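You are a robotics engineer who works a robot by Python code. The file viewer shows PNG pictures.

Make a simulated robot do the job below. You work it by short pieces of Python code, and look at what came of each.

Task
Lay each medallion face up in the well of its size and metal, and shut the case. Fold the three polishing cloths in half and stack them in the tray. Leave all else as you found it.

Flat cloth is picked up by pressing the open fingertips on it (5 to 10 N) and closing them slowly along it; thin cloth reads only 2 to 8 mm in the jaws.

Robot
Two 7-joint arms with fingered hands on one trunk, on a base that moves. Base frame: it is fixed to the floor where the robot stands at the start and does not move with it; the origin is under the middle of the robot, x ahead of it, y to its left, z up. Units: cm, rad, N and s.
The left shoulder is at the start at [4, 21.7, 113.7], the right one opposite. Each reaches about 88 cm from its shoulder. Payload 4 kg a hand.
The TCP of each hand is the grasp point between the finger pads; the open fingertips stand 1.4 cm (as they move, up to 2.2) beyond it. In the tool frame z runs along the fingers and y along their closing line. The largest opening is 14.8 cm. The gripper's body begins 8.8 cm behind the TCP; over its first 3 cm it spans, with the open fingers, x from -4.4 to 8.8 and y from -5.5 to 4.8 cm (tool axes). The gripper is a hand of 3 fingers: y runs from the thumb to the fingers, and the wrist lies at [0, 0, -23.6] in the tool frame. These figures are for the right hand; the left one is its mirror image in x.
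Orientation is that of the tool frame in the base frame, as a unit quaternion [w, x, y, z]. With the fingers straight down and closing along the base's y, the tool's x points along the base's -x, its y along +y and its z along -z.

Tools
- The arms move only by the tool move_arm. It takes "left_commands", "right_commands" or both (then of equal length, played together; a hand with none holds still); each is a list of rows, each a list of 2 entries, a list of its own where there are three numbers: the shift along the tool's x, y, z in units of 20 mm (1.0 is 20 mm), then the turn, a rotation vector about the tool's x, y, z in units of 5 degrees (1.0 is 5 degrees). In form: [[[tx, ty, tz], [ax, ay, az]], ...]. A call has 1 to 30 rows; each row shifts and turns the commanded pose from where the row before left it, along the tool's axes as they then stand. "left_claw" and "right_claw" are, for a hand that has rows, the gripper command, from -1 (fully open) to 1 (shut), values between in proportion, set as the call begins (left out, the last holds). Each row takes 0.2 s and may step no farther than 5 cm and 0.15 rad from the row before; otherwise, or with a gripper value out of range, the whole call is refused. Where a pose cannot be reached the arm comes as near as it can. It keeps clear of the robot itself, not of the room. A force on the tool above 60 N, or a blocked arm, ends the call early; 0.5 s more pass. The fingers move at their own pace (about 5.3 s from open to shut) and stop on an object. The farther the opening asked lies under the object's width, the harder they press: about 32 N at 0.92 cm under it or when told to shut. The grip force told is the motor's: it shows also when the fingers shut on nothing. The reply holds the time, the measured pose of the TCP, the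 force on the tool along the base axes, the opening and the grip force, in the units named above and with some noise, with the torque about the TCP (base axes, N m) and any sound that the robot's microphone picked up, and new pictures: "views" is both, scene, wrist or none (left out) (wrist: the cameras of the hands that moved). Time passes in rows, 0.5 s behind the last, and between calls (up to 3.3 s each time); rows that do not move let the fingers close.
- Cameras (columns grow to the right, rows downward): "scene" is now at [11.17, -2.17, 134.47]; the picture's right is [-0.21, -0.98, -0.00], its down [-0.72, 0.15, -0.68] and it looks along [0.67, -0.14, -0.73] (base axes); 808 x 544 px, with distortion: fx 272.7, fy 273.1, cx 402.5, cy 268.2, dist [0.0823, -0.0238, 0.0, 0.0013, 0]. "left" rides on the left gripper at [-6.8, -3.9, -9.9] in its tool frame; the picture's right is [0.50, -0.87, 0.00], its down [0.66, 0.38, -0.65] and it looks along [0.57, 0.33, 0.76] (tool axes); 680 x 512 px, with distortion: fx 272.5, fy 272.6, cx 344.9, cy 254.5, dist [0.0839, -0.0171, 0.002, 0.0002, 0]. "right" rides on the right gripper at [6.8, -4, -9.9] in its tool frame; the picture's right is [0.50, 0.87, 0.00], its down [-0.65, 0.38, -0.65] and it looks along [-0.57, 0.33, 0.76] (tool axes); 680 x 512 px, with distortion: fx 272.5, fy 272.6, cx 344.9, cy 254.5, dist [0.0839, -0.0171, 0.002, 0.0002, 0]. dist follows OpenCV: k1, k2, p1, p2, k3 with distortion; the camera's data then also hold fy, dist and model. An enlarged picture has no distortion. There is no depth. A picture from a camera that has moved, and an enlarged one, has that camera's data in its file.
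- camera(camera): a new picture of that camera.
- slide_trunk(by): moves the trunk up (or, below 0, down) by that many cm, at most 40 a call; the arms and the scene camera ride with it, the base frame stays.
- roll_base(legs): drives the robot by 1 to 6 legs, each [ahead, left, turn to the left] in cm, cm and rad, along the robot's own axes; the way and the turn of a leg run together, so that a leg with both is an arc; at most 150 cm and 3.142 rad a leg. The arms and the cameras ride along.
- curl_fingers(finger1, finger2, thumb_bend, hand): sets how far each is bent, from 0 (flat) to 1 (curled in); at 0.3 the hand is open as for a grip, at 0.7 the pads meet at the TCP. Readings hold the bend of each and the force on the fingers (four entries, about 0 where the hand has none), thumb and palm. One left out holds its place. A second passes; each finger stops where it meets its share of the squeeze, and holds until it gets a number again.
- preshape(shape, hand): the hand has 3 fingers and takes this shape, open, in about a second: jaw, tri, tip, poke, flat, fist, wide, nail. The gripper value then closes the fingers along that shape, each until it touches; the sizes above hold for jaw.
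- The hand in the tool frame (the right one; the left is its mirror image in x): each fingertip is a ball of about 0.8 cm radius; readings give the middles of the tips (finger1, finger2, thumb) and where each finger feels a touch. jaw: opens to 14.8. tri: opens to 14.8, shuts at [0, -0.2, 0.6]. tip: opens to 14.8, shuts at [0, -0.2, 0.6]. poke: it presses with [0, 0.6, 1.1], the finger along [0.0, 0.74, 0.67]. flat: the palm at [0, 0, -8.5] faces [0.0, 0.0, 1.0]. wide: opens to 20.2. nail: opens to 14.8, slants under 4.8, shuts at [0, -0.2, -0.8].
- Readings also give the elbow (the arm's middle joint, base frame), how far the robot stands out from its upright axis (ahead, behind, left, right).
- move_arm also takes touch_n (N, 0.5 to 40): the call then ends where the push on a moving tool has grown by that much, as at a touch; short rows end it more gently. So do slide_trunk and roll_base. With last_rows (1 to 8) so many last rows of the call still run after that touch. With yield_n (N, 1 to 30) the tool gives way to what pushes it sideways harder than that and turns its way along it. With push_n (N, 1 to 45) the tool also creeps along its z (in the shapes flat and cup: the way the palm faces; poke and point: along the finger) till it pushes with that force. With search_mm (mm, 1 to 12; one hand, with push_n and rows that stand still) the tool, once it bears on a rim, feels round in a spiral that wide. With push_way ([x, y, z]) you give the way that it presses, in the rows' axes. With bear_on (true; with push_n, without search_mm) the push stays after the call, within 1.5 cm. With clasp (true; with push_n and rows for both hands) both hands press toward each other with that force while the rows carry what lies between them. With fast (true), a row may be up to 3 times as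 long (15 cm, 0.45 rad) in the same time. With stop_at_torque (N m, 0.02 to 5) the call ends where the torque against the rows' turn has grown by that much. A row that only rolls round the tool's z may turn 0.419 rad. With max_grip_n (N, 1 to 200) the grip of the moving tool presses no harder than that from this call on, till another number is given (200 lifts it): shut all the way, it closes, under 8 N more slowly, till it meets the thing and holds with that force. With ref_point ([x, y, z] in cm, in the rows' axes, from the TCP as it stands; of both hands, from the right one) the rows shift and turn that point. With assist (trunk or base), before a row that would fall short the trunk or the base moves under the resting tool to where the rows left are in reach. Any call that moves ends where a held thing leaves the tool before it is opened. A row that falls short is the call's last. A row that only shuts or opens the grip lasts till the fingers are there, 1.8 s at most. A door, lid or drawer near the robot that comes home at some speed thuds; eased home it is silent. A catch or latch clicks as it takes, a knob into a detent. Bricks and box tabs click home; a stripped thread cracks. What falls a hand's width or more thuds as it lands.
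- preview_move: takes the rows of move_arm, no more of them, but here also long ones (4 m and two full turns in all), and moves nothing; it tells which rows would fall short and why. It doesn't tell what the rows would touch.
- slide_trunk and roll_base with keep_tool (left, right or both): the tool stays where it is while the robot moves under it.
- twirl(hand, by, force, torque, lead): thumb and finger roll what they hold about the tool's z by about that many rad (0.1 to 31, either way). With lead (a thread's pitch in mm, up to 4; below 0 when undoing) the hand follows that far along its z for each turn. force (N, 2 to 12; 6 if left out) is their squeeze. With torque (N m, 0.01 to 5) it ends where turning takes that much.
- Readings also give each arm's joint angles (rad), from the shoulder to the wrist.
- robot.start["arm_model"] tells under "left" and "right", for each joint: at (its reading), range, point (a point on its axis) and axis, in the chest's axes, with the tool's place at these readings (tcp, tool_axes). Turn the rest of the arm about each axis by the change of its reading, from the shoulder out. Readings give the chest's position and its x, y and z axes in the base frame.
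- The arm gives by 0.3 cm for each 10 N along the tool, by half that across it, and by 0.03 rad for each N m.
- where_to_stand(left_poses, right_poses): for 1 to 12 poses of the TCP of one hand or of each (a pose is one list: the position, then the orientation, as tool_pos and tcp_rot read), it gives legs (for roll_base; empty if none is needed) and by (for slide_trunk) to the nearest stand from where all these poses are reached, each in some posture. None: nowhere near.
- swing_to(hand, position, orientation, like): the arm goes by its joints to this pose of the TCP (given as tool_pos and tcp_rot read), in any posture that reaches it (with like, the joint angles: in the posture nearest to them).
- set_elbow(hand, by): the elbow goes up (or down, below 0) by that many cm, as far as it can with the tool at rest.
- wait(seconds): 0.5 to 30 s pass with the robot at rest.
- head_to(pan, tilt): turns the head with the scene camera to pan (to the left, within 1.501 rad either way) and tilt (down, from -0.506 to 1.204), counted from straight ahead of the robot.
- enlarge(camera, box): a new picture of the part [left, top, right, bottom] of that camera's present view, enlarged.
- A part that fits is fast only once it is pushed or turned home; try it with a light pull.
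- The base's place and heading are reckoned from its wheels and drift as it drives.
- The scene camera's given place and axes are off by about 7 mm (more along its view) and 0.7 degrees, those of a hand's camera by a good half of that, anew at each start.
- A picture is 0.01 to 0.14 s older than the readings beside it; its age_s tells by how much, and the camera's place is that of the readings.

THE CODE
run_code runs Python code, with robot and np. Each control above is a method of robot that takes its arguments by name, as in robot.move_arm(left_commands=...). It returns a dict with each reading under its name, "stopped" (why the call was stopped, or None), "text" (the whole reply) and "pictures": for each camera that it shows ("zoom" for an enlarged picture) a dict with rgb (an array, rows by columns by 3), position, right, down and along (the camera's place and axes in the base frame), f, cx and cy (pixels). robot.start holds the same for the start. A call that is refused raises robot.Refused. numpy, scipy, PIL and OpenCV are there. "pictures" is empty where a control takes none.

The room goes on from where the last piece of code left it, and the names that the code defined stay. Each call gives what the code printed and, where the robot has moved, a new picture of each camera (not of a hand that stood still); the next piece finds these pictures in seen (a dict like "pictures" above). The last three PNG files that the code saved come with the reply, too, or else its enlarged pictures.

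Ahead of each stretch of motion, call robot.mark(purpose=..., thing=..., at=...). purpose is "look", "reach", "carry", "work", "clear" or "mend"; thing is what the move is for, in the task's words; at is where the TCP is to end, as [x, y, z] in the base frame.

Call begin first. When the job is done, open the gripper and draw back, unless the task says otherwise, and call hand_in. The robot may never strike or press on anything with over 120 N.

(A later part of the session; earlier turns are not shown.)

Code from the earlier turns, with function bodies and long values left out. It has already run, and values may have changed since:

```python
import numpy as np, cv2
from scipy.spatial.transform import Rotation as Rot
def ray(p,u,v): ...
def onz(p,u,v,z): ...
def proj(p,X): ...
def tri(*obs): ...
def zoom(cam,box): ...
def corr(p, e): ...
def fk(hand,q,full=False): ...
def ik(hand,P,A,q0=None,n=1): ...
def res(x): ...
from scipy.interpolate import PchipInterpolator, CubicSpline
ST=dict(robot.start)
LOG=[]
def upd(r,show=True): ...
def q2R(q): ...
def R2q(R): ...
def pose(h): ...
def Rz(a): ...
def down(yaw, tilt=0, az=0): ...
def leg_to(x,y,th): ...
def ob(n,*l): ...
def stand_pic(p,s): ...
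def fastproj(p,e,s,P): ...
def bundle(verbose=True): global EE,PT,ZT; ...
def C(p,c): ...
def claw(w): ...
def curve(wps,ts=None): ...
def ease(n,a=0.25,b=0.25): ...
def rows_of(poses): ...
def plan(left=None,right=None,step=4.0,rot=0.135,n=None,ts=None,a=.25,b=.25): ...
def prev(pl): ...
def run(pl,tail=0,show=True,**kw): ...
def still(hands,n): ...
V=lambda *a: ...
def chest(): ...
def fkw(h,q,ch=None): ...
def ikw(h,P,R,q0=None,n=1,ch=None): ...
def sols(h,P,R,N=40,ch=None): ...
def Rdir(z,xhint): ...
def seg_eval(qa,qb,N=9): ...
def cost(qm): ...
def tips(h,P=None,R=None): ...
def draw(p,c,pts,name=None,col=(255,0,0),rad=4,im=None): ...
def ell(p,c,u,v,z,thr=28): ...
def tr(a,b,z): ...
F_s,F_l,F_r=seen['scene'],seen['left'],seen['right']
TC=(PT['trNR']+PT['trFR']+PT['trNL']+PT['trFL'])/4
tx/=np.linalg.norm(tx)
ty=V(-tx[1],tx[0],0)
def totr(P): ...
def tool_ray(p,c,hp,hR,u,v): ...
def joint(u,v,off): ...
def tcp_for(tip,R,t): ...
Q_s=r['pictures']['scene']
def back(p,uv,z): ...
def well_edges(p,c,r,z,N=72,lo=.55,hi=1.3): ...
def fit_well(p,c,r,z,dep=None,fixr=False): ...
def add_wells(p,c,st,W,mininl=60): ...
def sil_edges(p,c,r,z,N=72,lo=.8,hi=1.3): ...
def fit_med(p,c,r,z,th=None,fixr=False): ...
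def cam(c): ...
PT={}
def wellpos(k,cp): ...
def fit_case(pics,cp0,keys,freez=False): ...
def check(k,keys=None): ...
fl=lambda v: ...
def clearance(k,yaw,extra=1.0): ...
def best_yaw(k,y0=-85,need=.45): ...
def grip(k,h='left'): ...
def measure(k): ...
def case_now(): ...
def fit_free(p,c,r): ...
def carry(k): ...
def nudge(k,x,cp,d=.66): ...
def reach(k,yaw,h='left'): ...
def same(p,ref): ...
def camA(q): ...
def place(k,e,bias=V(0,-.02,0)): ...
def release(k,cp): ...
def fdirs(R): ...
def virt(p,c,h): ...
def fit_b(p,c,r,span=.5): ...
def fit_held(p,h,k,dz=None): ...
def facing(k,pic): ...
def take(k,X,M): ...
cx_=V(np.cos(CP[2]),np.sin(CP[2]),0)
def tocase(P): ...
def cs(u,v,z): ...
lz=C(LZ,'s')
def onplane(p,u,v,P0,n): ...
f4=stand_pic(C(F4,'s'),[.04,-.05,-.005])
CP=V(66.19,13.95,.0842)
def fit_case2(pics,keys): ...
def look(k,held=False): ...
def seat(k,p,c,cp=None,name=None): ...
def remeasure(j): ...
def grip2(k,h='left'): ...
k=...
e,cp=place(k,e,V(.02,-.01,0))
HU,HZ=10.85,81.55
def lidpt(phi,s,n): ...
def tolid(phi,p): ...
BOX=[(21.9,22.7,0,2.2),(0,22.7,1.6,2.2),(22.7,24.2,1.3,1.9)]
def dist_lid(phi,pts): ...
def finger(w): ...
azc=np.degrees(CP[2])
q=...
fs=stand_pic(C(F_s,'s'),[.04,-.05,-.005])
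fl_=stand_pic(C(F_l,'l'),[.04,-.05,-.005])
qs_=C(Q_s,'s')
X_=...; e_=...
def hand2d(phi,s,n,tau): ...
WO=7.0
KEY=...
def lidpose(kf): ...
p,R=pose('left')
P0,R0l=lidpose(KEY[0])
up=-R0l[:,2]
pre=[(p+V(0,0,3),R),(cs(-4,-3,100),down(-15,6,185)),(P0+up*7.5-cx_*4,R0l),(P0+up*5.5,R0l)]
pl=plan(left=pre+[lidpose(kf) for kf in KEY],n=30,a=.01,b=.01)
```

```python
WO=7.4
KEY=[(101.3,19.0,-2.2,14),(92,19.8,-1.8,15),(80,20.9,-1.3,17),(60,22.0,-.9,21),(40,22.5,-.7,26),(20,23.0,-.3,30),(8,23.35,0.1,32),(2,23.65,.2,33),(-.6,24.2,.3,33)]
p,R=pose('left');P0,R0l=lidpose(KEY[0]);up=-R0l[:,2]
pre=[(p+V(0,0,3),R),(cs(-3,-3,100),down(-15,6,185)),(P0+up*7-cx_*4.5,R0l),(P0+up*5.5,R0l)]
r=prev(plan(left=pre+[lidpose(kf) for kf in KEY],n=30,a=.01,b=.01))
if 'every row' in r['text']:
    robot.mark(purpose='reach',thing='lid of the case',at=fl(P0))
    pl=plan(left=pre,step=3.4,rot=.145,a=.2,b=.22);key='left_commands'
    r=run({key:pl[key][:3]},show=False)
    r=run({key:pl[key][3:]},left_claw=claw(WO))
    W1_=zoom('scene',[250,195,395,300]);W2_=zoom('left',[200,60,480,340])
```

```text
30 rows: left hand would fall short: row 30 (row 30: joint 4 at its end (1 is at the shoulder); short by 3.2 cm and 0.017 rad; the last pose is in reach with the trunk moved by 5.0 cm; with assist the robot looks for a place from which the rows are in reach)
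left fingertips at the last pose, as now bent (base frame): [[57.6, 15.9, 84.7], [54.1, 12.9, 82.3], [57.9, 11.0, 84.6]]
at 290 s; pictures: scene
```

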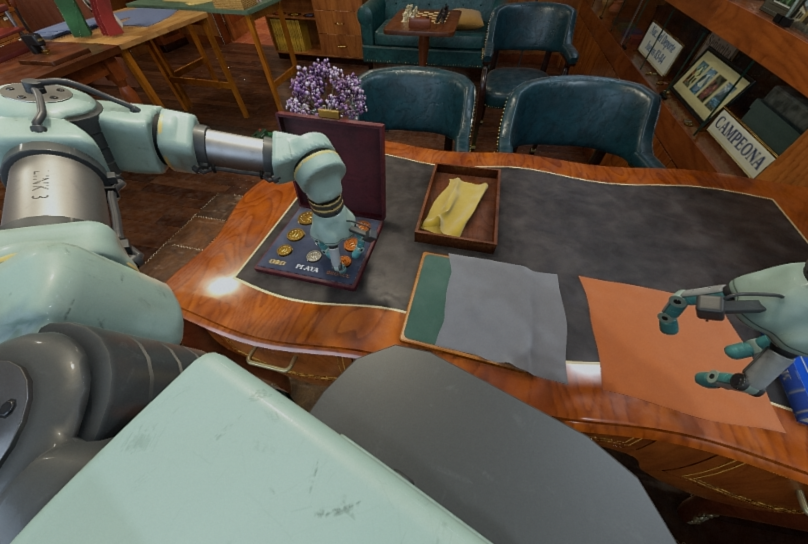

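```python
WO=8.8
KEY=[(101.3,18.6,-3.3,14),(92,19.5,-2.4,15),(80,20.7,-1.5,17),(60,21.9,-.9,20),(40,22.4,-.7,23),(20,22.9,-.3,26),(8,23.3,0.1,27),(2,23.65,.2,27),(-.4,24.1,.3,27)]
for kf in KEY:
    tcp,th,re=hand2d(*kf);ph=np.arange(kf[0]-10,kf[0]+12,.1)
    ok=[p for p in ph if dist_lid(p,th)>.92 and dist_lid(p,re)>.92]
    runs=np.split(np.array(ok),np.where(np.diff(ok)>.15)[0]+1)
    print(kf,'tcp',tcp,'tip',th[0],'lowest',round(th[:,1].min()-1,2),[(float(round(r_[0],1)),float(round(r_[-1],1))) for r_ in runs if len(r_)])
p,R=pose('left');P0,R0l=lidpose(KEY[0]);up=-R0l[:,2]
pre=[(p+V(0,0,3),R),(cs(-3,-3,100),down(-15,6,185)),(P0+up*7-cx_*4.5,R0l),(P0+up*5.5,R0l)]
Pe,Re=lidpose(KEY[-1])
r=prev(plan(left=pre+[lidpose(kf) for kf in KEY]+[(Pe-cx_*1.6+V(0,0,.2),Re)],n=30,a=.01,b=.01))
if 'every row' in r['text']:
    robot.mark(purpose='reach',thing='lid of the case',at=fl(P0))
    pl=plan(left=pre,step=3.4,rot=.145,a=.2,b=.22);key='left_commands'
    r=run({key:pl[key][:3]},show=False)
    r=run({key:pl[key][3:]},left_claw=claw(WO))
    W1_=zoom('scene',[250,195,395,300]);W2_=zoom('left',[200,60,480,340])
```

```text
(101.3, 18.6, -3.3, 14) tcp [ 16.159 102.276] tip [ 11.259 100.436] lowest 99.44 [(91.3, 101.5)]
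(92, 19.5, -2.4, 15) tcp [ 14.    103.047] tip [  9.132 101.122] lowest 100.12 [(84.9, 96.4)]
(80, 20.7, -1.5, 17) tcp [ 10.576 103.769] tip [  5.778 101.675] lowest 100.68 [(77.4, 88.0)]
(60, 21.9, -0.9, 20) tcp [  3.802 102.408] tip [ -0.879 100.066] lowest 99.07 [(60.1, 69.9)]
(40, 22.4, -0.7, 23) tcp [-2.207 97.996] tip [-6.759 95.412] lowest 94.41 [(30.0, 30.2), (40.8, 49.3)]
(20, 22.9, -0.3, 26) tcp [-6.361 91.919] tip [-10.772  89.1  ] lowest 88.1 [(10.0, 11.4), (21.6, 27.0)]
(8, 23.3, 0.1, 27) tcp [-7.848 87.787] tip [-12.209  84.892] lowest 83.89 [(-2.0, 0.7), (10.0, 12.8)]
(2, 23.65, 0.2, 27) tcp [-8.418 85.471] tip [-12.779  82.575] lowest 81.58 [(-8.0, -4.4), (3.8, 4.9)]
(-0.4, 24.1, 0.3, 27) tcp [-8.891 84.577] tip [-13.252  81.682] lowest 80.68 [(-10.4, -6.5), (0.7, 1.8)]
30 rows: every row is in reach
left fingertips at the last pose, as now bent (base frame): [[57.0, 15.9, 84.7], [53.3, 12.8, 82.7], [57.3, 10.9, 84.7]]
t=294.8 stop=None
 left p=[ 80.86  15.4  107.46] F=[ 0.3  0.9 -1.5] w=8.77 g=0.1 ff=[0.0, 0.1, 0.0, 0.0, 0.0, 0.0]
 right p=[ 53.52 -52.97  95.03] F=[ 0.2 -0.1  0.1] w=6.21 g=0.1 ff=[0.1, 0.1, 0.0, 0.0, 0.1, 0.0]
at 295 s; pictures: scene, left, 387_zoom.png, 388_zoom.png
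```

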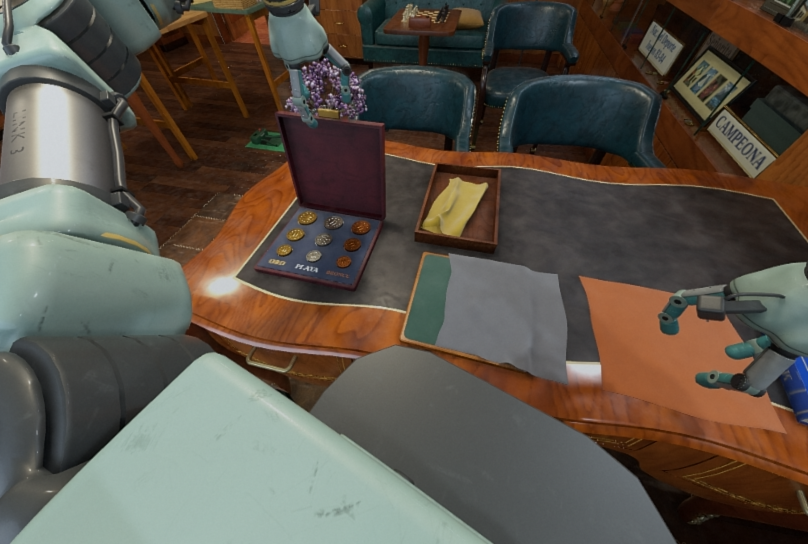

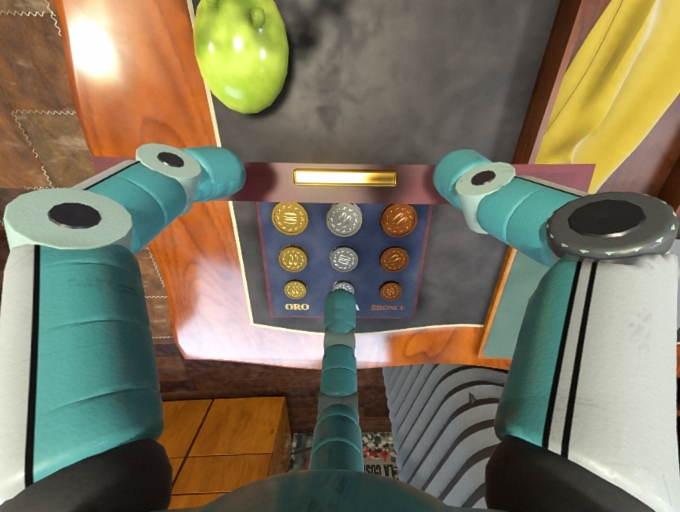

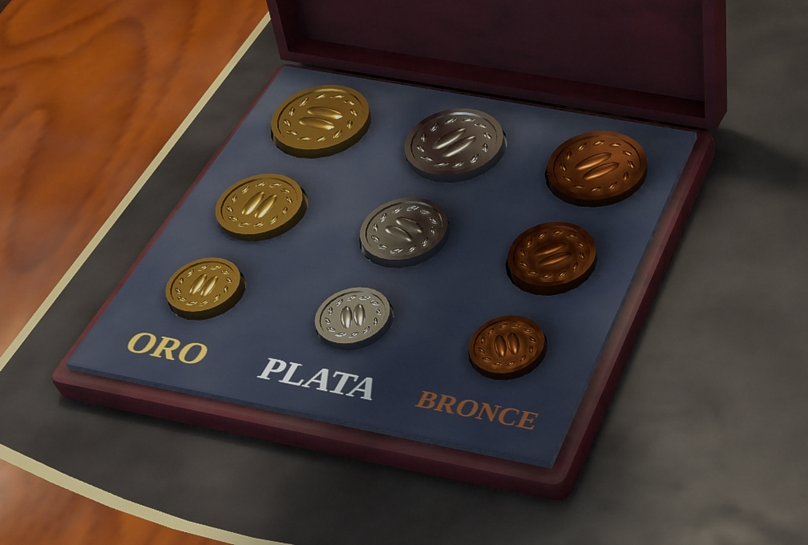

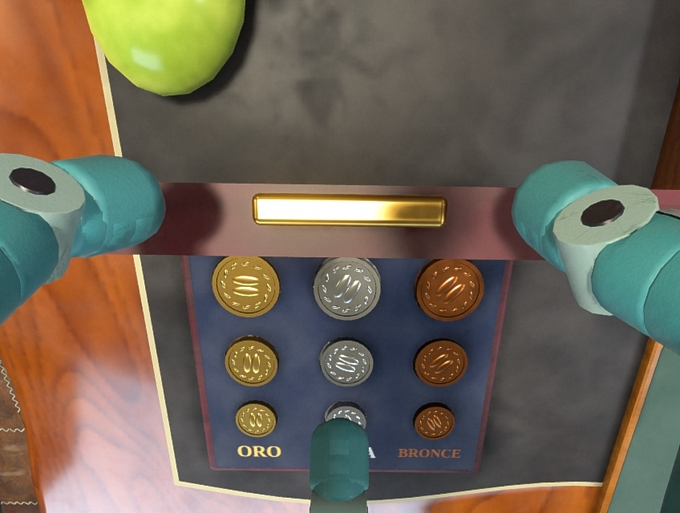

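```python
w2=C(W2_,'l');wl_=C(seen['left'],'l')
for n_,a,b in[('TR back',(595,164),(549,72)),('TL back',(92,157),(271,44))]:
    X_,e_=tri((wl_,*a),(lz,*b));print(n_,tocase(X_),e_)
X_,e_=tri((w2,253,222),(lz,372,38));print('tab TL',tocase(X_),e_)
X_,e_=tri((w2,445,226),(lz,430,42));print('tab TR',tocase(X_),e_)
print('rim',tocase(onz(w2,345,257,103.9)),'back',tocase(onz(w2,345,185,103.5)),'tab',tocase(onz(w2,345,224,105.0)),tocase(onz(w2,345,197,104.85)))
print(tolid(101.3,np.array([tocase(onz(w2,345,v,z))[[0,2]] for v,z in[(257,103.9),(185,103.5),(224,105),(197,104.85)]])))
```

```text
TR back [ 17.194 -12.505 103.665] [0.0, 0.0]
TL back [ 17.144  12.565 103.61 ] [0.08, 0.08]
tab TL [ 16.516   2.386 105.268] [0.01, 0.01]
tab TR [ 16.551  -2.628 105.361] [0.1, 0.1]
rim [ 15.234   0.015 103.9  ] back [ 17.194   0.038 103.5  ] tab [ 16.44    0.019 105.   ] [ 17.102   0.027 104.85 ]
[[22.776 -0.08 ]
 [22.768  1.92 ]
 [24.091  0.887]
 [24.073  1.565]]
at 295 s; pictures: none, as the robot has not moved
```

```python
BOX=[(21.9,22.75,0,2.0),(0,22.75,1.4,2.0),(22.7,24.35,.85,1.55)]
KEY=[(101.3,18.6,-3.6,14),(92,19.5,-2.5,15),(80,20.7,-1.5,17),(60,21.9,-.9,20),(40,22.4,-.7,23),(20,22.9,-.4,26),(8,23.4,-.2,28),(2,23.8,-.2,28),(0,24.3,-.35,28)]
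for kf in KEY:
    tcp,th,re=hand2d(*kf);ph=np.arange(kf[0]-10,kf[0]+12,.1)
    ok=[p for p in ph if dist_lid(p,th)>.92 and dist_lid(p,re)>.92]
    runs=np.split(np.array(ok),np.where(np.diff(ok)>.15)[0]+1)
    print(kf,'tip',th[0],[(float(round(r_[0],1)),float(round(r_[-1],1))) for r_ in runs if len(r_)])
KA=np.array(KEY)[::-1];kfun=PchipInterpolator(KA[:,0],KA)
P0,R0l=lidpose(KEY[0])
r=run(plan(left=[(P0,R0l)],step=1.4))
arc=lambda a,b:[lidpose(kfun(ph)) for ph in np.linspace(a,b,int(abs(a-b)/4)+2)[1:]]
robot.mark(purpose='work',thing='lid of the case',at=fl(lidpose(KEY[-1])[0]))
pl=plan(left=arc(101.3,20),step=1.35,a=.15,b=.2)
r=prev(pl)
if 'every row' in r['text'] and np.linalg.norm(ST['left_contact_force'])<4:
    r=run(pl,touch_n=None) if 0 else run(pl)
    W3_=zoom('scene',[230,160,410,310])
```

```text
(101.3, 18.6, -3.6, 14) tip [ 10.964 100.495] [(91.3, 101.5), (112.7, 113.2)]
(92, 19.5, -2.5, 15) tip [  9.032 101.125] [(84.7, 96.8)]
(80, 20.7, -1.5, 17) tip [  5.778 101.675] [(77.4, 88.4)]
(60, 21.9, -0.9, 20) tip [ -0.879 100.066] [(60.1, 70.5)]
(40, 22.4, -0.7, 23) tip [-6.759 95.412] [(30.0, 30.7), (40.8, 49.8)]
(20, 22.9, -0.4, 26) tip [-10.806  89.006] [(10.0, 11.6), (21.5, 27.3)]
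(8, 23.4, -0.2, 28) tip [-12.35   84.609] [(-2.0, 0.6), (10.0, 12.8)]
(2, 23.8, -0.2, 28) tip [-12.942  82.181] [(-8.0, -4.5), (3.8, 4.6)]
(0, 24.3, -0.35, 28) tip [-13.45  81.2 ] [(-10.0, -6.7), (0.5, 1.2)]
t=296.5 stop=None
 left p=[ 82.04  15.3  102.36] F=[-0.3  0.8 -0.3] w=8.77 g=0.1 ff=[0.0, 0.0, 0.1, 0.0, 0.1, 0.1]
 right p=[ 53.51 -52.96  95.04] F=[ 0.2 -0.1  0.2] w=6.21 g=0.1 ff=[0.0, 0.0, 0.0, 0.0, 0.0, 0.0] 
24 rows: every row is in reach
left fingertips at the last pose, as now bent (base frame): [[62.0, 18.2, 92.5], [55.3, 13.2, 89.0], [62.7, 9.2, 92.4]]
t=301.7 stop=None
 left p=[59.76 13.47 91.93] F=[-0.2  1.6 -0.4] w=8.80 g=0.1 ff=[0.0, 0.5, 0.0, 0.1, 0.0, 0.0]
 right p=[ 53.52 -52.96  95.03] F=[0.3 0.2 0.2] w=6.21 g=0.0 ff=[0.0, 0.1, 0.1, 0.1, 0.1, 0.0]
at 302 s; pictures: scene, left, 393_zoom.png
```

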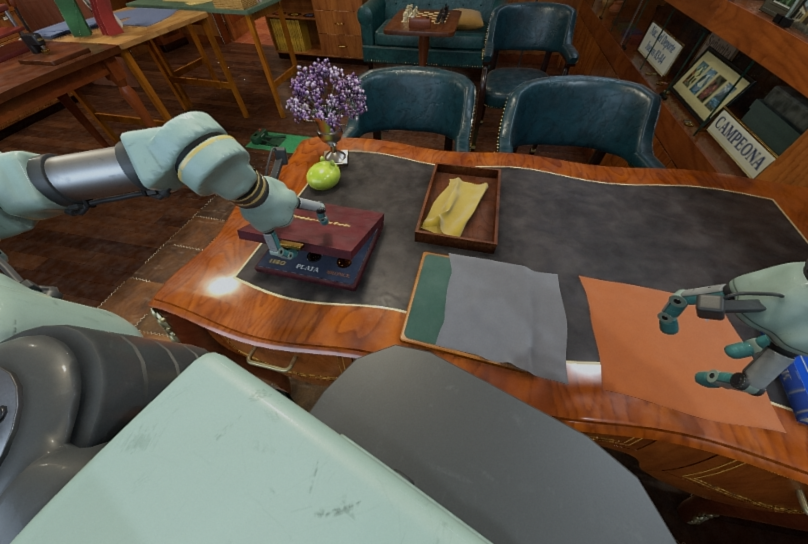

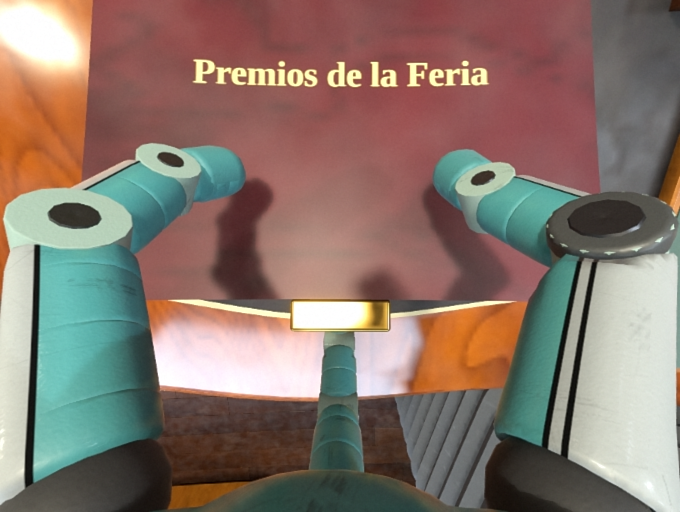

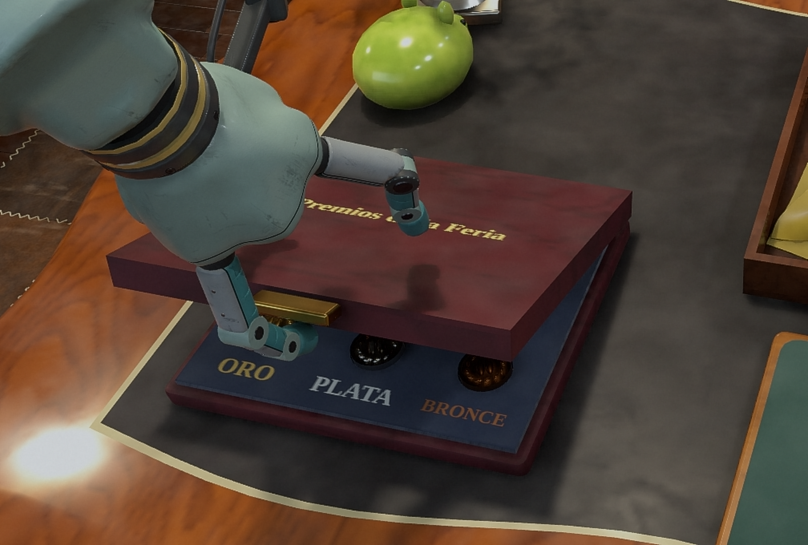

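```python
Pe,Re=lidpose(KEY[-1])
wps=[lidpose(kfun(ph)) for ph in(14,8,5,2,0)]+[(Pe-cx_*1.5+V(0,0,.1),Re)]
pl=plan(left=wps,step=.8,a=.15,b=.45)
r=prev(pl)
if 'every row' in r['text']:
    r=run(pl,touch_n=8);print(r['text'].split('\n')[0], [l for l in r['text'].split('\n') if 'sound' in l or 'hear' in l])
    W3_=zoom('scene',[230,190,400,310])
```

```text
17 rows: every row is in reach
left fingertips at the last pose, as now bent (base frame): [[57.7, 17.8, 84.9], [51.2, 12.7, 81.2], [58.5, 8.8, 84.9]]
t=306.4 stop=None
 left p=[55.58 13.09 84.24] F=[ 0.1  1.3 -0.7] w=8.70 g=0.1 ff=[0.0, 0.0, 0.0, 0.1, 0.0, 0.0]
 right p=[ 53.52 -52.97  95.03] F=[0.2 0.1 0. ] w=6.21 g=0.1 ff=[0.0, 0.0, 0.0, 0.0, 0.0, 0.0] 
time_s: 306.4 []
at 306 s; pictures: scene, left, 397_zoom.png
```

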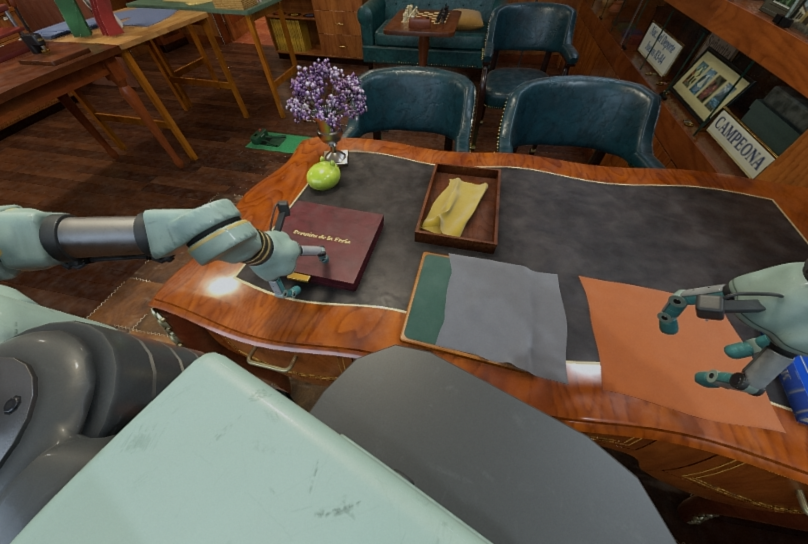

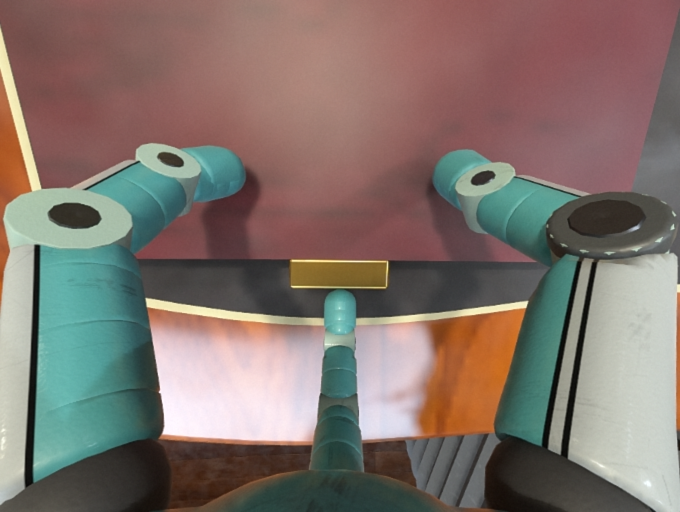

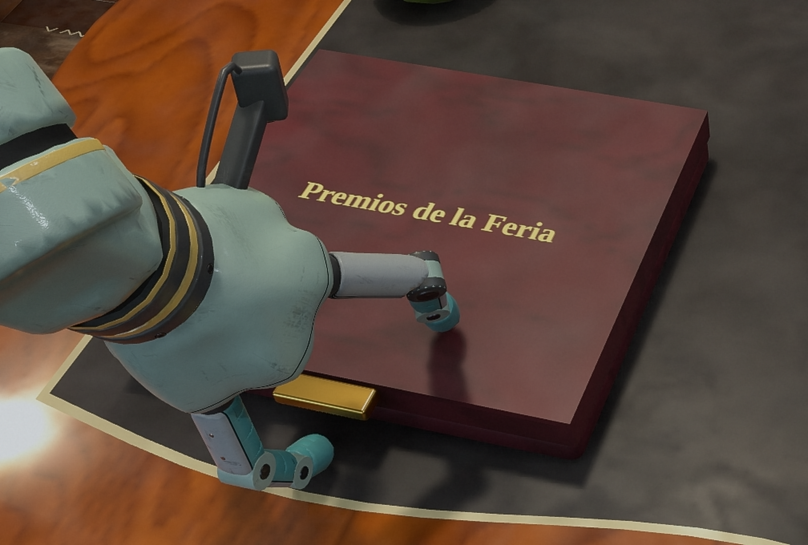

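```python
print(pose('left'),pose('right'))
print(list(PT.keys()))
s=cam('scene')
from PIL import Image
Image.fromarray(s['rgb']).save('s.png')
r_=cam('right')
Image.fromarray(r_['rgb']).save('r.png')
```

```text
(array([55.58, 13.09, 84.24]), array([[-0.72 , -0.513,  0.467],
       [-0.564,  0.825,  0.037],
       [-0.404, -0.237, -0.884]])) (array([ 53.52, -52.97,  95.03]), array([[ 0.17 ,  0.985,  0.   ],
       [ 0.985, -0.17 ,  0.   ],
       [ 0.   ,  0.   , -1.   ]]))
['d_yNL', 'd_inlay', 'd_sNL', 'd_sFL', 'd_gNR', 'd_gFR', 'gFL', 'yFR', 'yFL', 'yNR', 'P', 'A', 'Gm', 'Sl', 'Bs', 'Ss', 'Sm', 'Gs', 'Bl', 'Bm', 'Gl', 'trNR', 'trFR', 'trNL', 'trFL', 'trFRfloor', 'trFLfloor', 'wGs', 'wGm', 'wGl', 'wSs', 'wSm', 'wSl', 'wBs', 'wBm', 'wBl']
at 306 s; pictures: s.png, r.png
```

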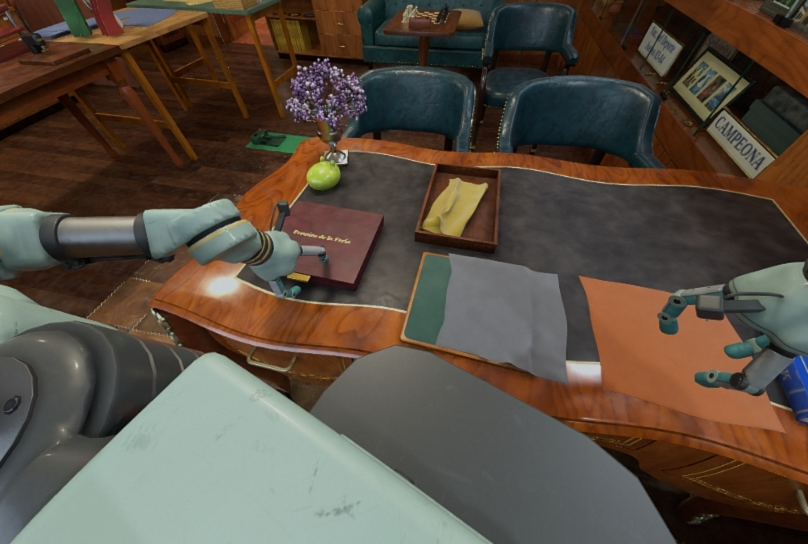

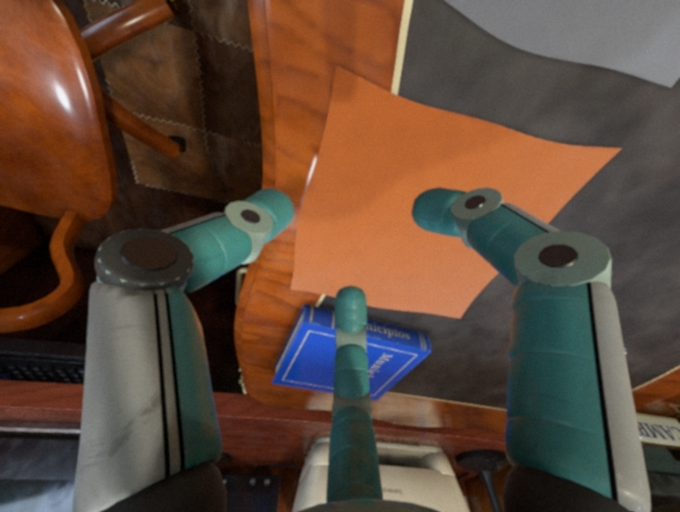

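```python
G1=zoom('scene',[400,230,600,400]); Image.fromarray(G1['rgb']).save('g.png')
T1=zoom('scene',[395,150,525,265]); Image.fromarray(T1['rgb']).save('t.png')
K1=zoom('scene',[240,185,400,310]); Image.fromarray(K1['rgb']).save('k.png')
print(G1['rgb'].shape,T1['rgb'].shape,K1['rgb'].shape)
print({k:np.round(PT[k],2) for k in ['trNR','trFR','trNL','trFL']})
print(TC,tx,ty)
print(ST.keys())
```

```text
(545, 808, 3) (545, 808, 3) (545, 808, 3)
{'trNR': array([ 76.32, -27.2 ,  83.48]), 'trFR': array([108.54, -24.34,  83.23]), 'trNL': array([74.56, -7.38, 83.36]), 'trFL': array([106.54,  -4.51,  83.26])}
[ 91.43  -15.355   0.   ] [0.995 0.095 0.   ] [-0.095  0.995  0.   ]
dict_keys(['stopped', 'text', 'time_s', 'left_tool_pos', 'left_tcp_rot', 'left_contact_force', 'left_moment', 'left_width', 'left_grasp_force', 'left_shape', 'left_bend', 'left_finger forces', 'left_fingertips', 'left_joint angles', 'left_elbow', 'right_tool_pos', 'right_tcp_rot', 'right_contact_force', 'right_moment', 'right_width', 'right_grasp_force', 'right_shape', 'right_bend', 'right_finger forces', 'right_fingertips', 'right_joint angles', 'right_elbow', 'trunk travel left (down, up)', 'robot x, y, heading', 'stands out', 'chest position', 'chest axes', 'head pan, tilt', 'pictures', 'arm_model', "left joints allow a turn about the tool's z of", "right joints allow a turn about the tool's z of", 'left_mean force', 'right_mean force', 'stopped in row 8 (right hand)', 'left_touch', 'stopped in row 5 (left hand)', 'stopped in row 6 (left hand)', 'stopped in row 3 (left hand)', 'stopped in row 7 (left hand)', 'right_touch', 'stopped in row 4 (right hand)'])
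at 306 s; pictures: g.png, t.png, k.png
```

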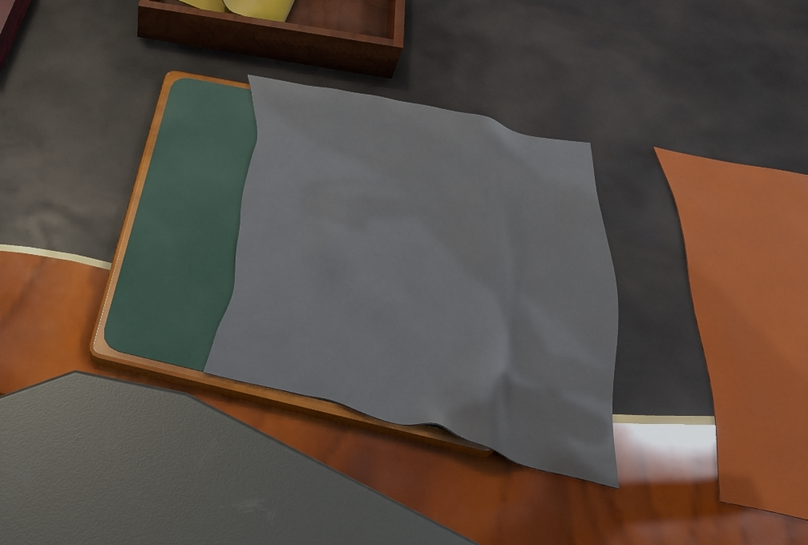

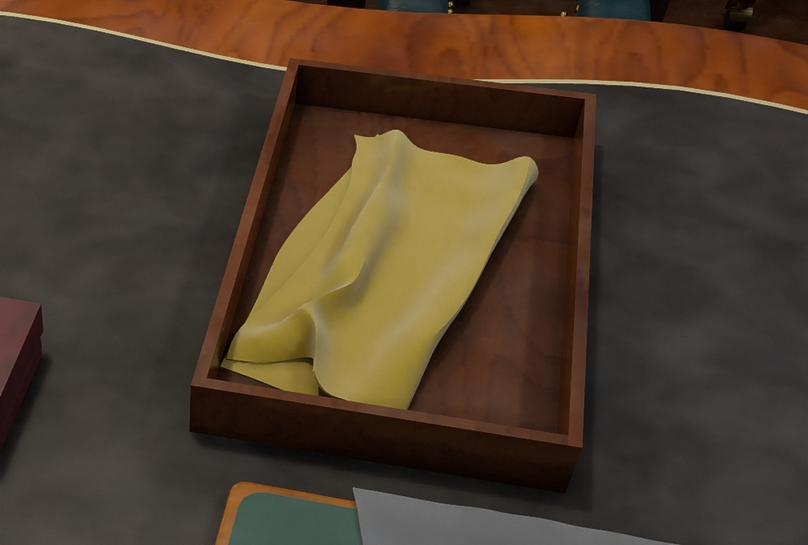

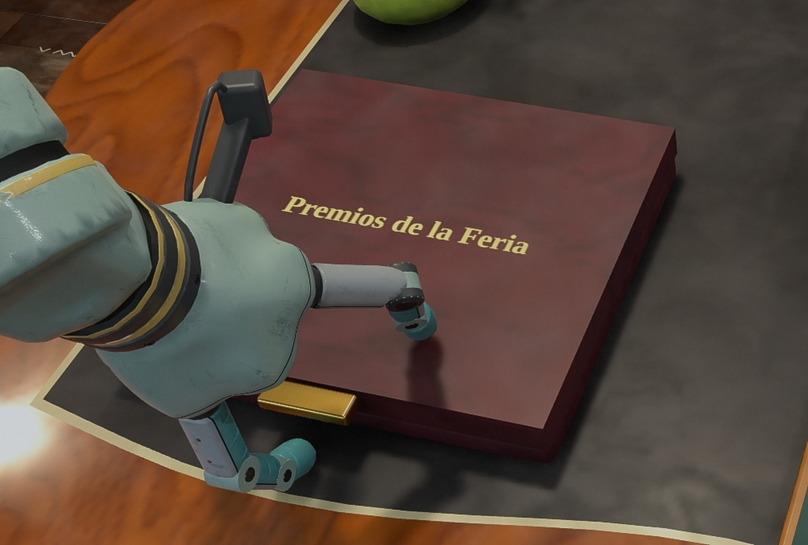

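```python
np.set_printoptions(precision=2,suppress=True)
g=C(G1,'s')
for n,(u,v,z) in dict(FL=(248,75,81.3),L1=(257,133,81.3),L2=(243,190,81.3),L3=(232,295,81.3),NL=(204,372,81.3),N1=(300,397,81.3),F1=(330,90,81.3),F2=(420,107,81.3),F3=(490,117,81.3),FR=(590,143,80.15),R1=(618,300,80.15),NR=(619,488,80.15),
   bFL=(168,71,81.15),bF=(248,82,81.15),bNL=(90,352,81.15),bN=(300,405,81.15),bNR=(490,450,81.15),gFL=(175,79,81.15),gNL=(104,345,81.15),
   sFL=(653,147,80.15),sL=(690,300,80.15),sNL=(720,501,80.15)).items():
    print(n,onz(g,u,v,z))
P4=[PT[k] for k in ['trNR','trFR','trNL','trFL']]
TC=np.mean(P4,0);TC[2]=0
tx=(P4[1]-P4[0]+P4[3]-P4[2]);tx[2]=0;tx/=np.linalg.norm(tx);ty=np.cross([0,0,1],tx)
print(TC,tx,ty,np.degrees(np.arctan2(tx[1],tx[0])))
t=C(T1,'s')
for n,(u,v,z) in dict(NR=(583,446,83.35),FR=(596,94,83.35),FL=(290,59,83.35),NL=(191,385,83.35),yNLtop=(226,358,81.2),yNLbot=(221,366,80.6),yFL=(354,135,81),yFR=(537,172,80.8),yNR=(408,408,80.8),yR=(450,322,80.8),yL=(290,235,80.6)).items():
    print(n,totr(onz(t,u,v,z)))
k=C(K1,'s')
for n,(u,v) in dict(FRt=(543,428),BRt=(675,127),BLt=(302,69)).items():
    print(n,onz(k,u,v,83.55),tocase(onz(k,u,v,83.55)))
print(ST['left_joint angles'],ST['right_joint angles'],ST['left_shape'],ST['right_shape'])
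print(tips('left'),tips('right'))
```

```text
FL [ 72.16 -16.91  81.3 ]
L1 [ 66.94 -18.75  81.3 ]
L2 [ 61.83 -18.92  81.3 ]
L3 [ 53.86 -20.06  81.3 ]
NL [ 48.42 -19.67  81.3 ]
N1 [ 48.72 -25.33  81.3 ]
F1 [ 72.6  -23.01  81.3 ]
F2 [ 73.01 -29.51  81.3 ]
F3 [ 73.63 -34.39  81.3 ]
FR [ 74.46 -41.65  80.15]
R1 [ 61.86 -43.31  80.15]
NR [ 49.69 -43.14  80.15]
bFL [ 70.8  -11.04  81.15]
bF [ 71.61 -17.05  81.15]
bNL [ 47.53 -12.84  81.15]
bN [ 48.31 -25.43  81.15]
bNR [ 49.14 -35.97  81.15]
gFL [ 70.19 -11.76  81.15]
gNL [ 48.22 -13.5   81.15]
sFL [ 75.49 -45.9   80.15]
sL [ 63.3  -47.6   80.15]
sNL [ 50.72 -48.35  80.15]
[ 91.49 -15.86   0.  ] [1.   0.09 0.  ] [-0.09  1.    0.  ] 5.092362479932733
NR [-15.82 -10.16  83.35]
FR [ 16.18 -10.02  83.35]
FL [16.    9.97 83.35]
NL [-15.96   9.89  83.35]
yNLtop [-11.24   8.86  81.2 ]
yNLbot [-11.3    9.11  80.6 ]
yFL [11.81  4.82 81.  ]
yFR [10.62 -7.12 80.8 ]
yNR [-12.47  -1.44  80.8 ]
yR [-4.99 -3.02 80.8 ]
yL [ 1.07  7.26 80.6 ]
FRt [55.29  0.43 83.55] [-11.98 -12.55  83.55]
BRt [78.17  2.36 83.55] [ 10.99 -12.55  83.55]
BLt [76.03 27.16 83.55] [10.94 12.34 83.55]
[1.78, 1.745, -2.14, 2.51, -2.747, 1.389, -0.241] [1.772, 0.857, -1.656, 2.094, -2.035, 1.897, -2.525] jaw jaw
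[[57.77 17.77 84.9 ]
 [51.19 12.74 81.35]
 [58.49  8.79 84.86]] [[ 55.9  -50.03  94.44]
 [ 54.96 -56.71  94.44]
 [ 49.76 -52.29  94.42]]
at 306 s; pictures: none, as the robot has not moved
```

```python
def RR(q): return Rot.from_quat([q[1],q[2],q[3],q[0]]).as_matrix()
def ang(R):
    z=-R[:,2];tilt=np.degrees(np.arccos(np.clip(z[2],-1,1)));az=np.degrees(np.arctan2(z[1],z[0]))
    R0=down(0,tilt,az)@np.diag([-1.,1,-1])
    M=R0.T@R@np.diag([-1.,1,-1]);return np.degrees(np.arctan2(M[1,0],M[0,0])),tilt,az
for i,r in enumerate(LOG[:45]):
    if 'left_tool_pos' in r:
        print(i,'%.0f'%r['time_s'],*['| %s %s %s w%.1f'%(h[0],np.array(r[h+'_tool_pos']).round(1),np.round(ang(RR(r[h+'_tcp_rot']))),r[h+'_width']) for h in('left','right')],np.round(r['robot x, y, heading'],2))
```

```text
0 2 | l [61.2 10.6 96.8] [ 20.   0. -35.] w14.8 | r [ 54.3 -57.6  95.2] [20.  0. 37.] w14.8 [ 16.33 -10.26   0.34]
1 7 | l [61.3 10.6 96.8] [ 20.   0. -35.] w14.8 | r [ 50.5 -43.  124.9] [-75. 104. -21.] w14.8 [ 16.33 -10.26   0.34]
2 14 | l [61.3 10.6 96.8] [ 20.   0. -35.] w14.8 | r [ 66. -16.  98.] [-105.    0.  -79.] w14.8 [ 16.33 -10.26   0.34]
3 19 | l [50.4  6.8 86.5] [ -85.    0. -178.] w4.6 | r [68.4  8.5 87.4] [-100.    0.   85.] w5.1 [ 16.33 -10.26   0.34]
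4 20 | l [50.3  4.8 82.4] [-85.   0.   2.] w4.6 | r [68.  8. 84.] [-100.    0.   40.] w5.1 [ 16.33 -10.26   0.34]
5 22 | l [50.3  4.8 81.5] [-85.   0. -88.] w4.8 | r [68.   8.  83.2] [-100.    0.  130.] w5.2 [ 16.33 -10.26   0.34]
6 25 | l [51.   4.2 81.6] [-85.   0.  48.] w0.0 | r [66.3  7.4 83. ] [-100.    0.  -95.] w2.2 [ 16.32 -10.26   0.34]
7 29 | l [51.   4.2 81.6] [-85.   0.  48.] w0.0 | r [66.5  7.4 83.3] [-100.    0.  -50.] w5.0 [ 16.33 -10.26   0.34]
8 31 | l [51.   4.2 81.6] [-85.   0.  48.] w0.0 | r [67.9  8.1 87.2] [-100.    0.  -50.] w5.2 [ 16.33 -10.26   0.34]
9 34 | l [45.8  3.7 86.8] [-85.   0.  21.] w0.0 | r [67.9  8.1 87.2] [-100.    0.  -50.] w5.2 [ 16.33 -10.26   0.34]
10 36 | l [46.6  4.8 83.5] [ -85.   12. -170.] w0.0 | r [59.5  9.9 83.7] [-80.   0. 158.] w4.3 [ 16.33 -10.26   0.34]
11 38 | l [46.6  4.7 83.5] [ -85.   12. -170.] w0.0 | r [59.4  9.9 83.2] [-80.   0.   5.] w4.3 [ 16.33 -10.26   0.34]
12 41 | l [46.6  4.7 83.5] [ -85.   12. -170.] w0.0 | r [59.4 10.  83. ] [-80.   0. 166.] w1.6 [ 16.33 -10.26   0.34]
13 43 | l [46.6  4.8 83.5] [ -85.   12. -170.] w0.0 | r [60.5  8.5 86.3] [-80.   0. 140.] w1.1 [ 16.33 -10.26   0.34]
14 48 | l [ 62.   -8.  108.5] [-85.  28. 141.] w0.0 | r [ 78.   -6.5 108.3] [-104.   26. -155.] w1.1 [ 16.33 -10.26   0.34]
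15 53 | l [ 83.4 -10.6 102.5] [-108.   48.  140.] w0.0 | r [ 99.7  -9.1 102.4] [-104.   40. -157.] w1.1 [ 16.33 -10.26   0.34]
16 59 | l [ 82.6 -22.6  88.9] [-108.   56.  134.] w0.0 | r [ 99.3 -20.9  91.5] [-104.   40. -157.] w1.1 [ 16.33 -10.26   0.34]
17 62 | l [ 82.3 -18.   84.9] [-92.  45. 141.] w0.0 | r [ 98.7 -14.   83.7] [-104.   39. -160.] w1.1 [ 16.33 -10.26   0.34]
18 64 | l [ 82.1 -17.1  85.9] [-92.  45. 141.] w5.2 | r [ 98.7 -12.9  84.9] [-104.   39. -160.] w5.1 [ 16.33 -10.26   0.34]
19 68 | l [ 73.9 -12.   97. ] [-88.  30. 145.] w5.2 | r [ 88.9 -21.   98.2] [-104.   28. -158.] w5.1 [ 16.33 -10.26   0.34]
20 73 | l [56.  22.5 96. ] [-55.   0.  36.] w6.6 | r [ 85.5 -17.   84.5] [ -85.   20. -174.] w7.9 [ 16.33 -10.26   0.34]
21 75 | l [56.  22.5 96. ] [-55.   0.  -1.] w6.6 | r [ 85.4 -17.1  83.7] [ -85.   20. -176.] w8.0 [ 16.33 -10.26   0.34]
22 77 | l [56.  22.5 96. ] [-55.   0.  36.] w6.6 | r [ 85.2 -14.6  83.8] [ -85.   20. -175.] w8.0 [ 16.33 -10.26   0.34]
23 78 | l [56.  22.5 96. ] [-55.   0.  36.] w6.6 | r [ 82.3 -17.1  87.2] [ -85.    0. -132.] w5.1 [ 16.33 -10.26   0.34]
24 81 | l [56.  22.5 96. ] [-55.   0.  36.] w6.6 | r [ 81.5 -18.3  82.3] [-145.    0.   -9.] w4.6 [ 16.33 -10.26   0.34]
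25 85 | l [56.  22.5 96. ] [-55.   0.  36.] w6.6 | r [ 81.4 -18.3  82.4] [-145.    0.   -9.] w0.0 [ 16.33 -10.26   0.34]
26 86 | l [56.  22.5 96. ] [-55.   0.  36.] w6.6 | r [ 81.3 -17.6  83.8] [-145.    0.  153.] w0.0 [ 16.33 -10.26   0.34]
27 89 | l [56.  22.4 96. ] [-55.   0.  -1.] w6.6 | r [ 81.3 -13.7  85. ] [-145.   30.  -90.] w0.0 [ 16.33 -10.26   0.34]
28 91 | l [56.  22.5 96. ] [-55.   0.  36.] w6.6 | r [ 81.6 -12.2  83.2] [-145.   17.  -90.] w0.0 [ 16.33 -10.26   0.34]
29 93 | l [56.  22.5 96. ] [-55.   0.  36.] w6.6 | r [ 81.6 -12.2  83.3] [-145.   17.  -90.] w5.0 [ 16.33 -10.26   0.34]
30 96 | l [56.  22.5 96. ] [-55.   0.  36.] w6.6 | r [ 82.7 -19.2  95. ] [-125.   10. -120.] w5.0 [ 16.33 -10.26   0.34]
31 98 | l [ 66.6 -15.6  96. ] [-85.   0. -42.] w6.6 | r [ 68.9 -65.   95. ] [-155.   10. -150.] w5.0 [ 16.35 -23.8   -0.18]
32 99 | l [ 66.6 -15.5  96. ] [-85.   0.   3.] w6.6 | r [ 69.  -64.9  95. ] [-155.   10. -150.] w5.0 [ 16.35 -23.79  -0.18]
33 102 | l [ 67.  -15.7  82.8] [-85.   0.  48.] w6.1 | r [ 69.  -64.9  95. ] [-155.   10. -150.] w5.0 [ 16.35 -23.79  -0.18]
34 104 | l [ 67.1 -15.8  82.7] [-85.   0.   3.] w4.8 | r [ 69.  -64.9  95. ] [-155.   10. -150.] w5.0 [ 16.35 -23.79  -0.18]
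35 110 | l [72.6 14.5 85.4] [ -85.    0. -159.] w4.7 | r [ 69.  -64.8  95. ] [-155.   10. -151.] w5.0 [ 16.35 -23.79  -0.18]
36 111 | l [72.7 14.4 83.5] [ -85.    0. -132.] w4.7 | r [ 69.  -64.8  95. ] [-155.   10. -151.] w5.0 [ 16.35 -23.79  -0.18]
37 113 | l [72.7 14.3 83.2] [-85.   0. -87.] w4.7 | r [ 69.  -64.8  95. ] [-155.   10. -150.] w5.0 [ 16.35 -23.79  -0.18]
38 114 | l [72.7 14.4 83.2] [-85.   0. 111.] w4.7 | r [ 69.  -64.8  95. ] [-155.   10. -150.] w5.0 [ 16.35 -23.79  -0.18]
39 116 | l [72.6 14.5 83.2] [-85.   0. -43.] w4.7 | r [ 69.  -64.8  95. ] [-155.   10. -151.] w5.0 [ 16.35 -23.79  -0.18]
40 117 | l [72.6 14.5 83.2] [-85.   0.  93.] w4.7 | r [ 69.  -64.8  95. ] [-155.   10. -151.] w5.0 [ 16.35 -23.79  -0.18]
41 119 | l [72.6 14.5 83.3] [-85.   0.  93.] w5.8 | r [ 69.  -64.8  95. ] [-155.   10. -151.] w5.0 [ 16.35 -23.79  -0.18]
42 123 | l [ 59.7 -17.2  82.8] [-85.   0. 138.] w5.2 | r [ 69.  -64.9  95. ] [-155.   10. -150.] w5.0 [ 16.35 -23.79  -0.18]
43 125 | l [ 59.7 -17.1  82.7] [-85.   0. 138.] w3.9 | r [ 69.  -64.9  95. ] [-155.   10. -150.] w5.0 [ 16.35 -23.79  -0.18]
44 130 | l [66.3 14.  85.1] [-85.   0. -42.] w3.8 | r [ 69.  -64.8  95. ] [-155.   10. -151.] w5.0 [ 16.35 -23.79  -0.18]
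at 306 s; pictures: none, as the robot has not moved
```

```python
YL,YR=42,-124
def tipsat(c,yaw,r=2.4): return np.array([V(c[0]+r*np.cos(np.radians(yaw+d)),c[1]+r*np.sin(np.radians(yaw+d)),81.3) for d in(-90,30,150)])
PL=V(68.95,-21.1,82.7);PR=V(51.7,-22.45,82.7)
im=draw(G1,'s',np.r_[tipsat(PL,YL),tipsat(PR,YR)],'g.png',rad=7)
Lw=[(V(54.9,13.1,90),down(36,22,185)),(V(66,-12,92),down(40,6,185)),(PL+V(0,0,3),down(YL)),(PL,down(YL)),(V(71,-24,95),down(YL,10,150)),(V(80,-18,106),down(YL,30,150)),
    (tr(8,6.5,106),down(YL,46,152)),(tr(8,0,96),down(YL,48,152)),(tr(8,-6,89.5),down(YL,50,154)),(tr(8,-1,87.5),down(YL,48,154)),(tr(8,4.3,84),down(YL,45,154))]
Rw=[(V(53,-48,95),down(-104)),(V(52,-30,91),down(-120)),(PR+V(0,0,3),down(YR)),(PR,down(YR)),(V(54.5,-25.5,95),down(YR,10,220)),(V(64,-19.5,106),down(YR,30,220)),
    (tr(-8,6.5,106),down(YR,44,222)),(tr(-8,0,96),down(YR,44,222)),(tr(-8,-6,89.5),down(YR,44,222)),(tr(-8,-1,87.5),down(YR,44,222)),(tr(-8,4.3,84),down(YR,44,222))]
def chain(h,W,k=2):
    c=curve([pose(h)]+W,np.arange(len(W)+1));return rows_of([c(s) for s in np.linspace(0,1,len(W)*k+1)])
r=prev({'left_commands':chain('left',Lw),'right_commands':chain('right',Rw)})
for h,W,S in(('left',Lw,V(23.6,-2.8,113.7)),('right',Rw,V(15.8,-45.4,113.7))):
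    print(h,[round(float(np.linalg.norm(p-23.6*R[:,2]-S)),1) for p,R in W])
```

```text
22 rows: left hand would fall short: row 1 (row 1: joint 4 at its end (1 is at the shoulder); short by 2.5 cm and 0.035 rad; another posture of the arm reaches the last pose; with assist the robot looks for a place from which the rows are in reach)
left fingertips at the last pose, as now bent (base frame): [[101.2, -6.2, 83.1], [95.4, -12.6, 80.8], [101.6, -14.3, 87.0]]
right fingertips at the last pose, as now bent (base frame): [[86.2, -11.1, 86.1], [83.9, -15.5, 81.6], [80.6, -9.8, 82.9]]
left [27.2, 41.1, 49.1, 49.5, 48.1, 48.8, 61.0, 60.5, 61.7, 61.3, 61.9]
right [37.6, 39.3, 42.8, 43.2, 39.8, 45.1, 60.8, 58.3, 57.8, 58.9, 60.8]
at 306 s; pictures: scene, g.png
```

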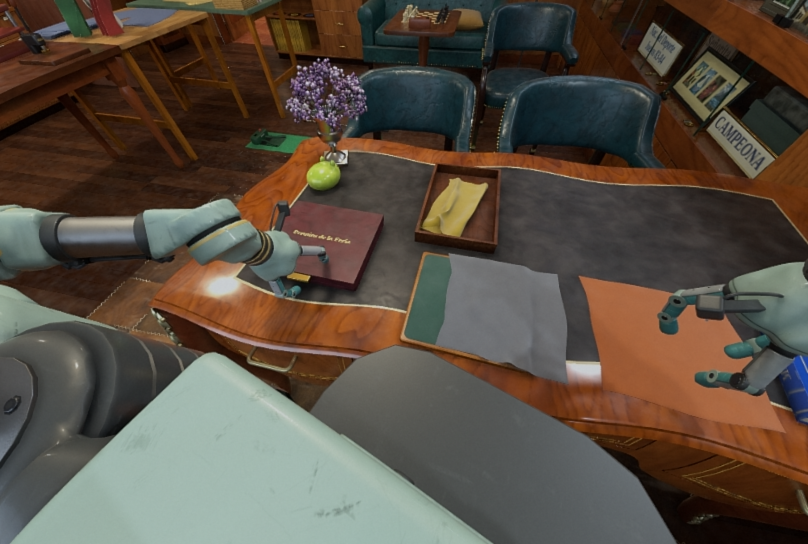

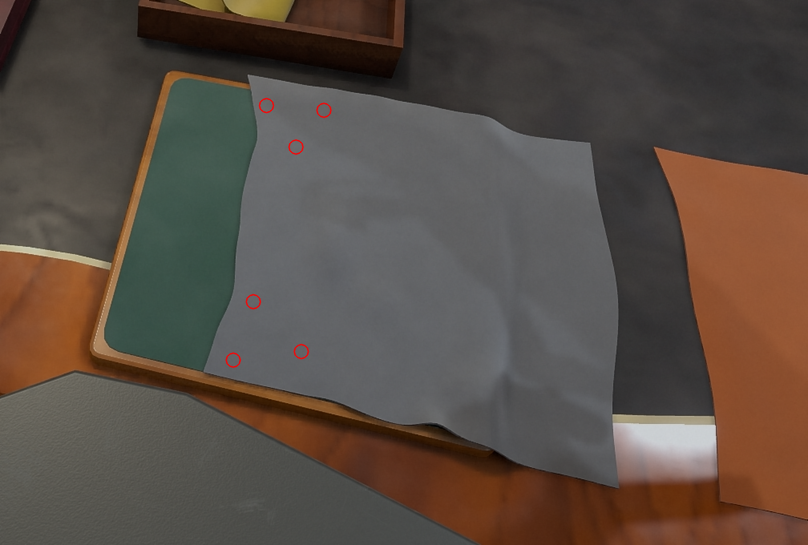

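```python
Lw[0]=(V(55.3,12.6,89.5),down(36,12,185));Lw[1]=(V(65,-10,91),down(40,3,185))
r=prev({'left_commands':chain('left',Lw),'right_commands':chain('right',Rw)})
pl=plan(left=[Lw[0]],right=[(V(53.2,-50,95),down(-102))],n=4,a=.4,b=.1)
r=prev(pl)
c=curve([pose('left'),Lw[0]])
for s in np.linspace(0,1,6): print(tips('left',*c(s)).ravel())
```

```text
22 rows: every row is in reach
left fingertips at the last pose, as now bent (base frame): [[101.2, -6.2, 83.2], [95.4, -12.6, 80.8], [101.6, -14.3, 87.0]]
right fingertips at the last pose, as now bent (base frame): [[86.2, -11.1, 86.1], [83.9, -15.5, 81.6], [80.6, -9.8, 82.9]]
4 rows: every row is in reach
left fingertips at the last pose, as now bent (base frame): [[57.4, 17.3, 89.4], [50.3, 12.0, 87.8], [58.3, 8.4, 89.4]]
right fingertips at the last pose, as now bent (base frame): [[55.8, -47.2, 94.3], [54.5, -53.7, 94.4], [49.5, -49.2, 94.3]]
[57.77 17.77 84.9  51.19 12.74 81.35 58.49  8.79 84.86]
[57.73 17.68 85.8  50.98 12.61 82.65 58.48  8.7  85.77]
[57.68 17.59 86.71 50.78 12.48 83.96 58.46  8.62 86.68]
[57.62 17.51 87.61 50.61 12.35 85.28 58.44  8.53 87.59]
[57.55 17.42 88.52 50.44 12.23 86.6  58.41  8.45 88.5 ]
[57.48 17.33 89.43 50.29 12.1  87.93 58.36  8.36 89.41]
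at 306 s; pictures: scene
```

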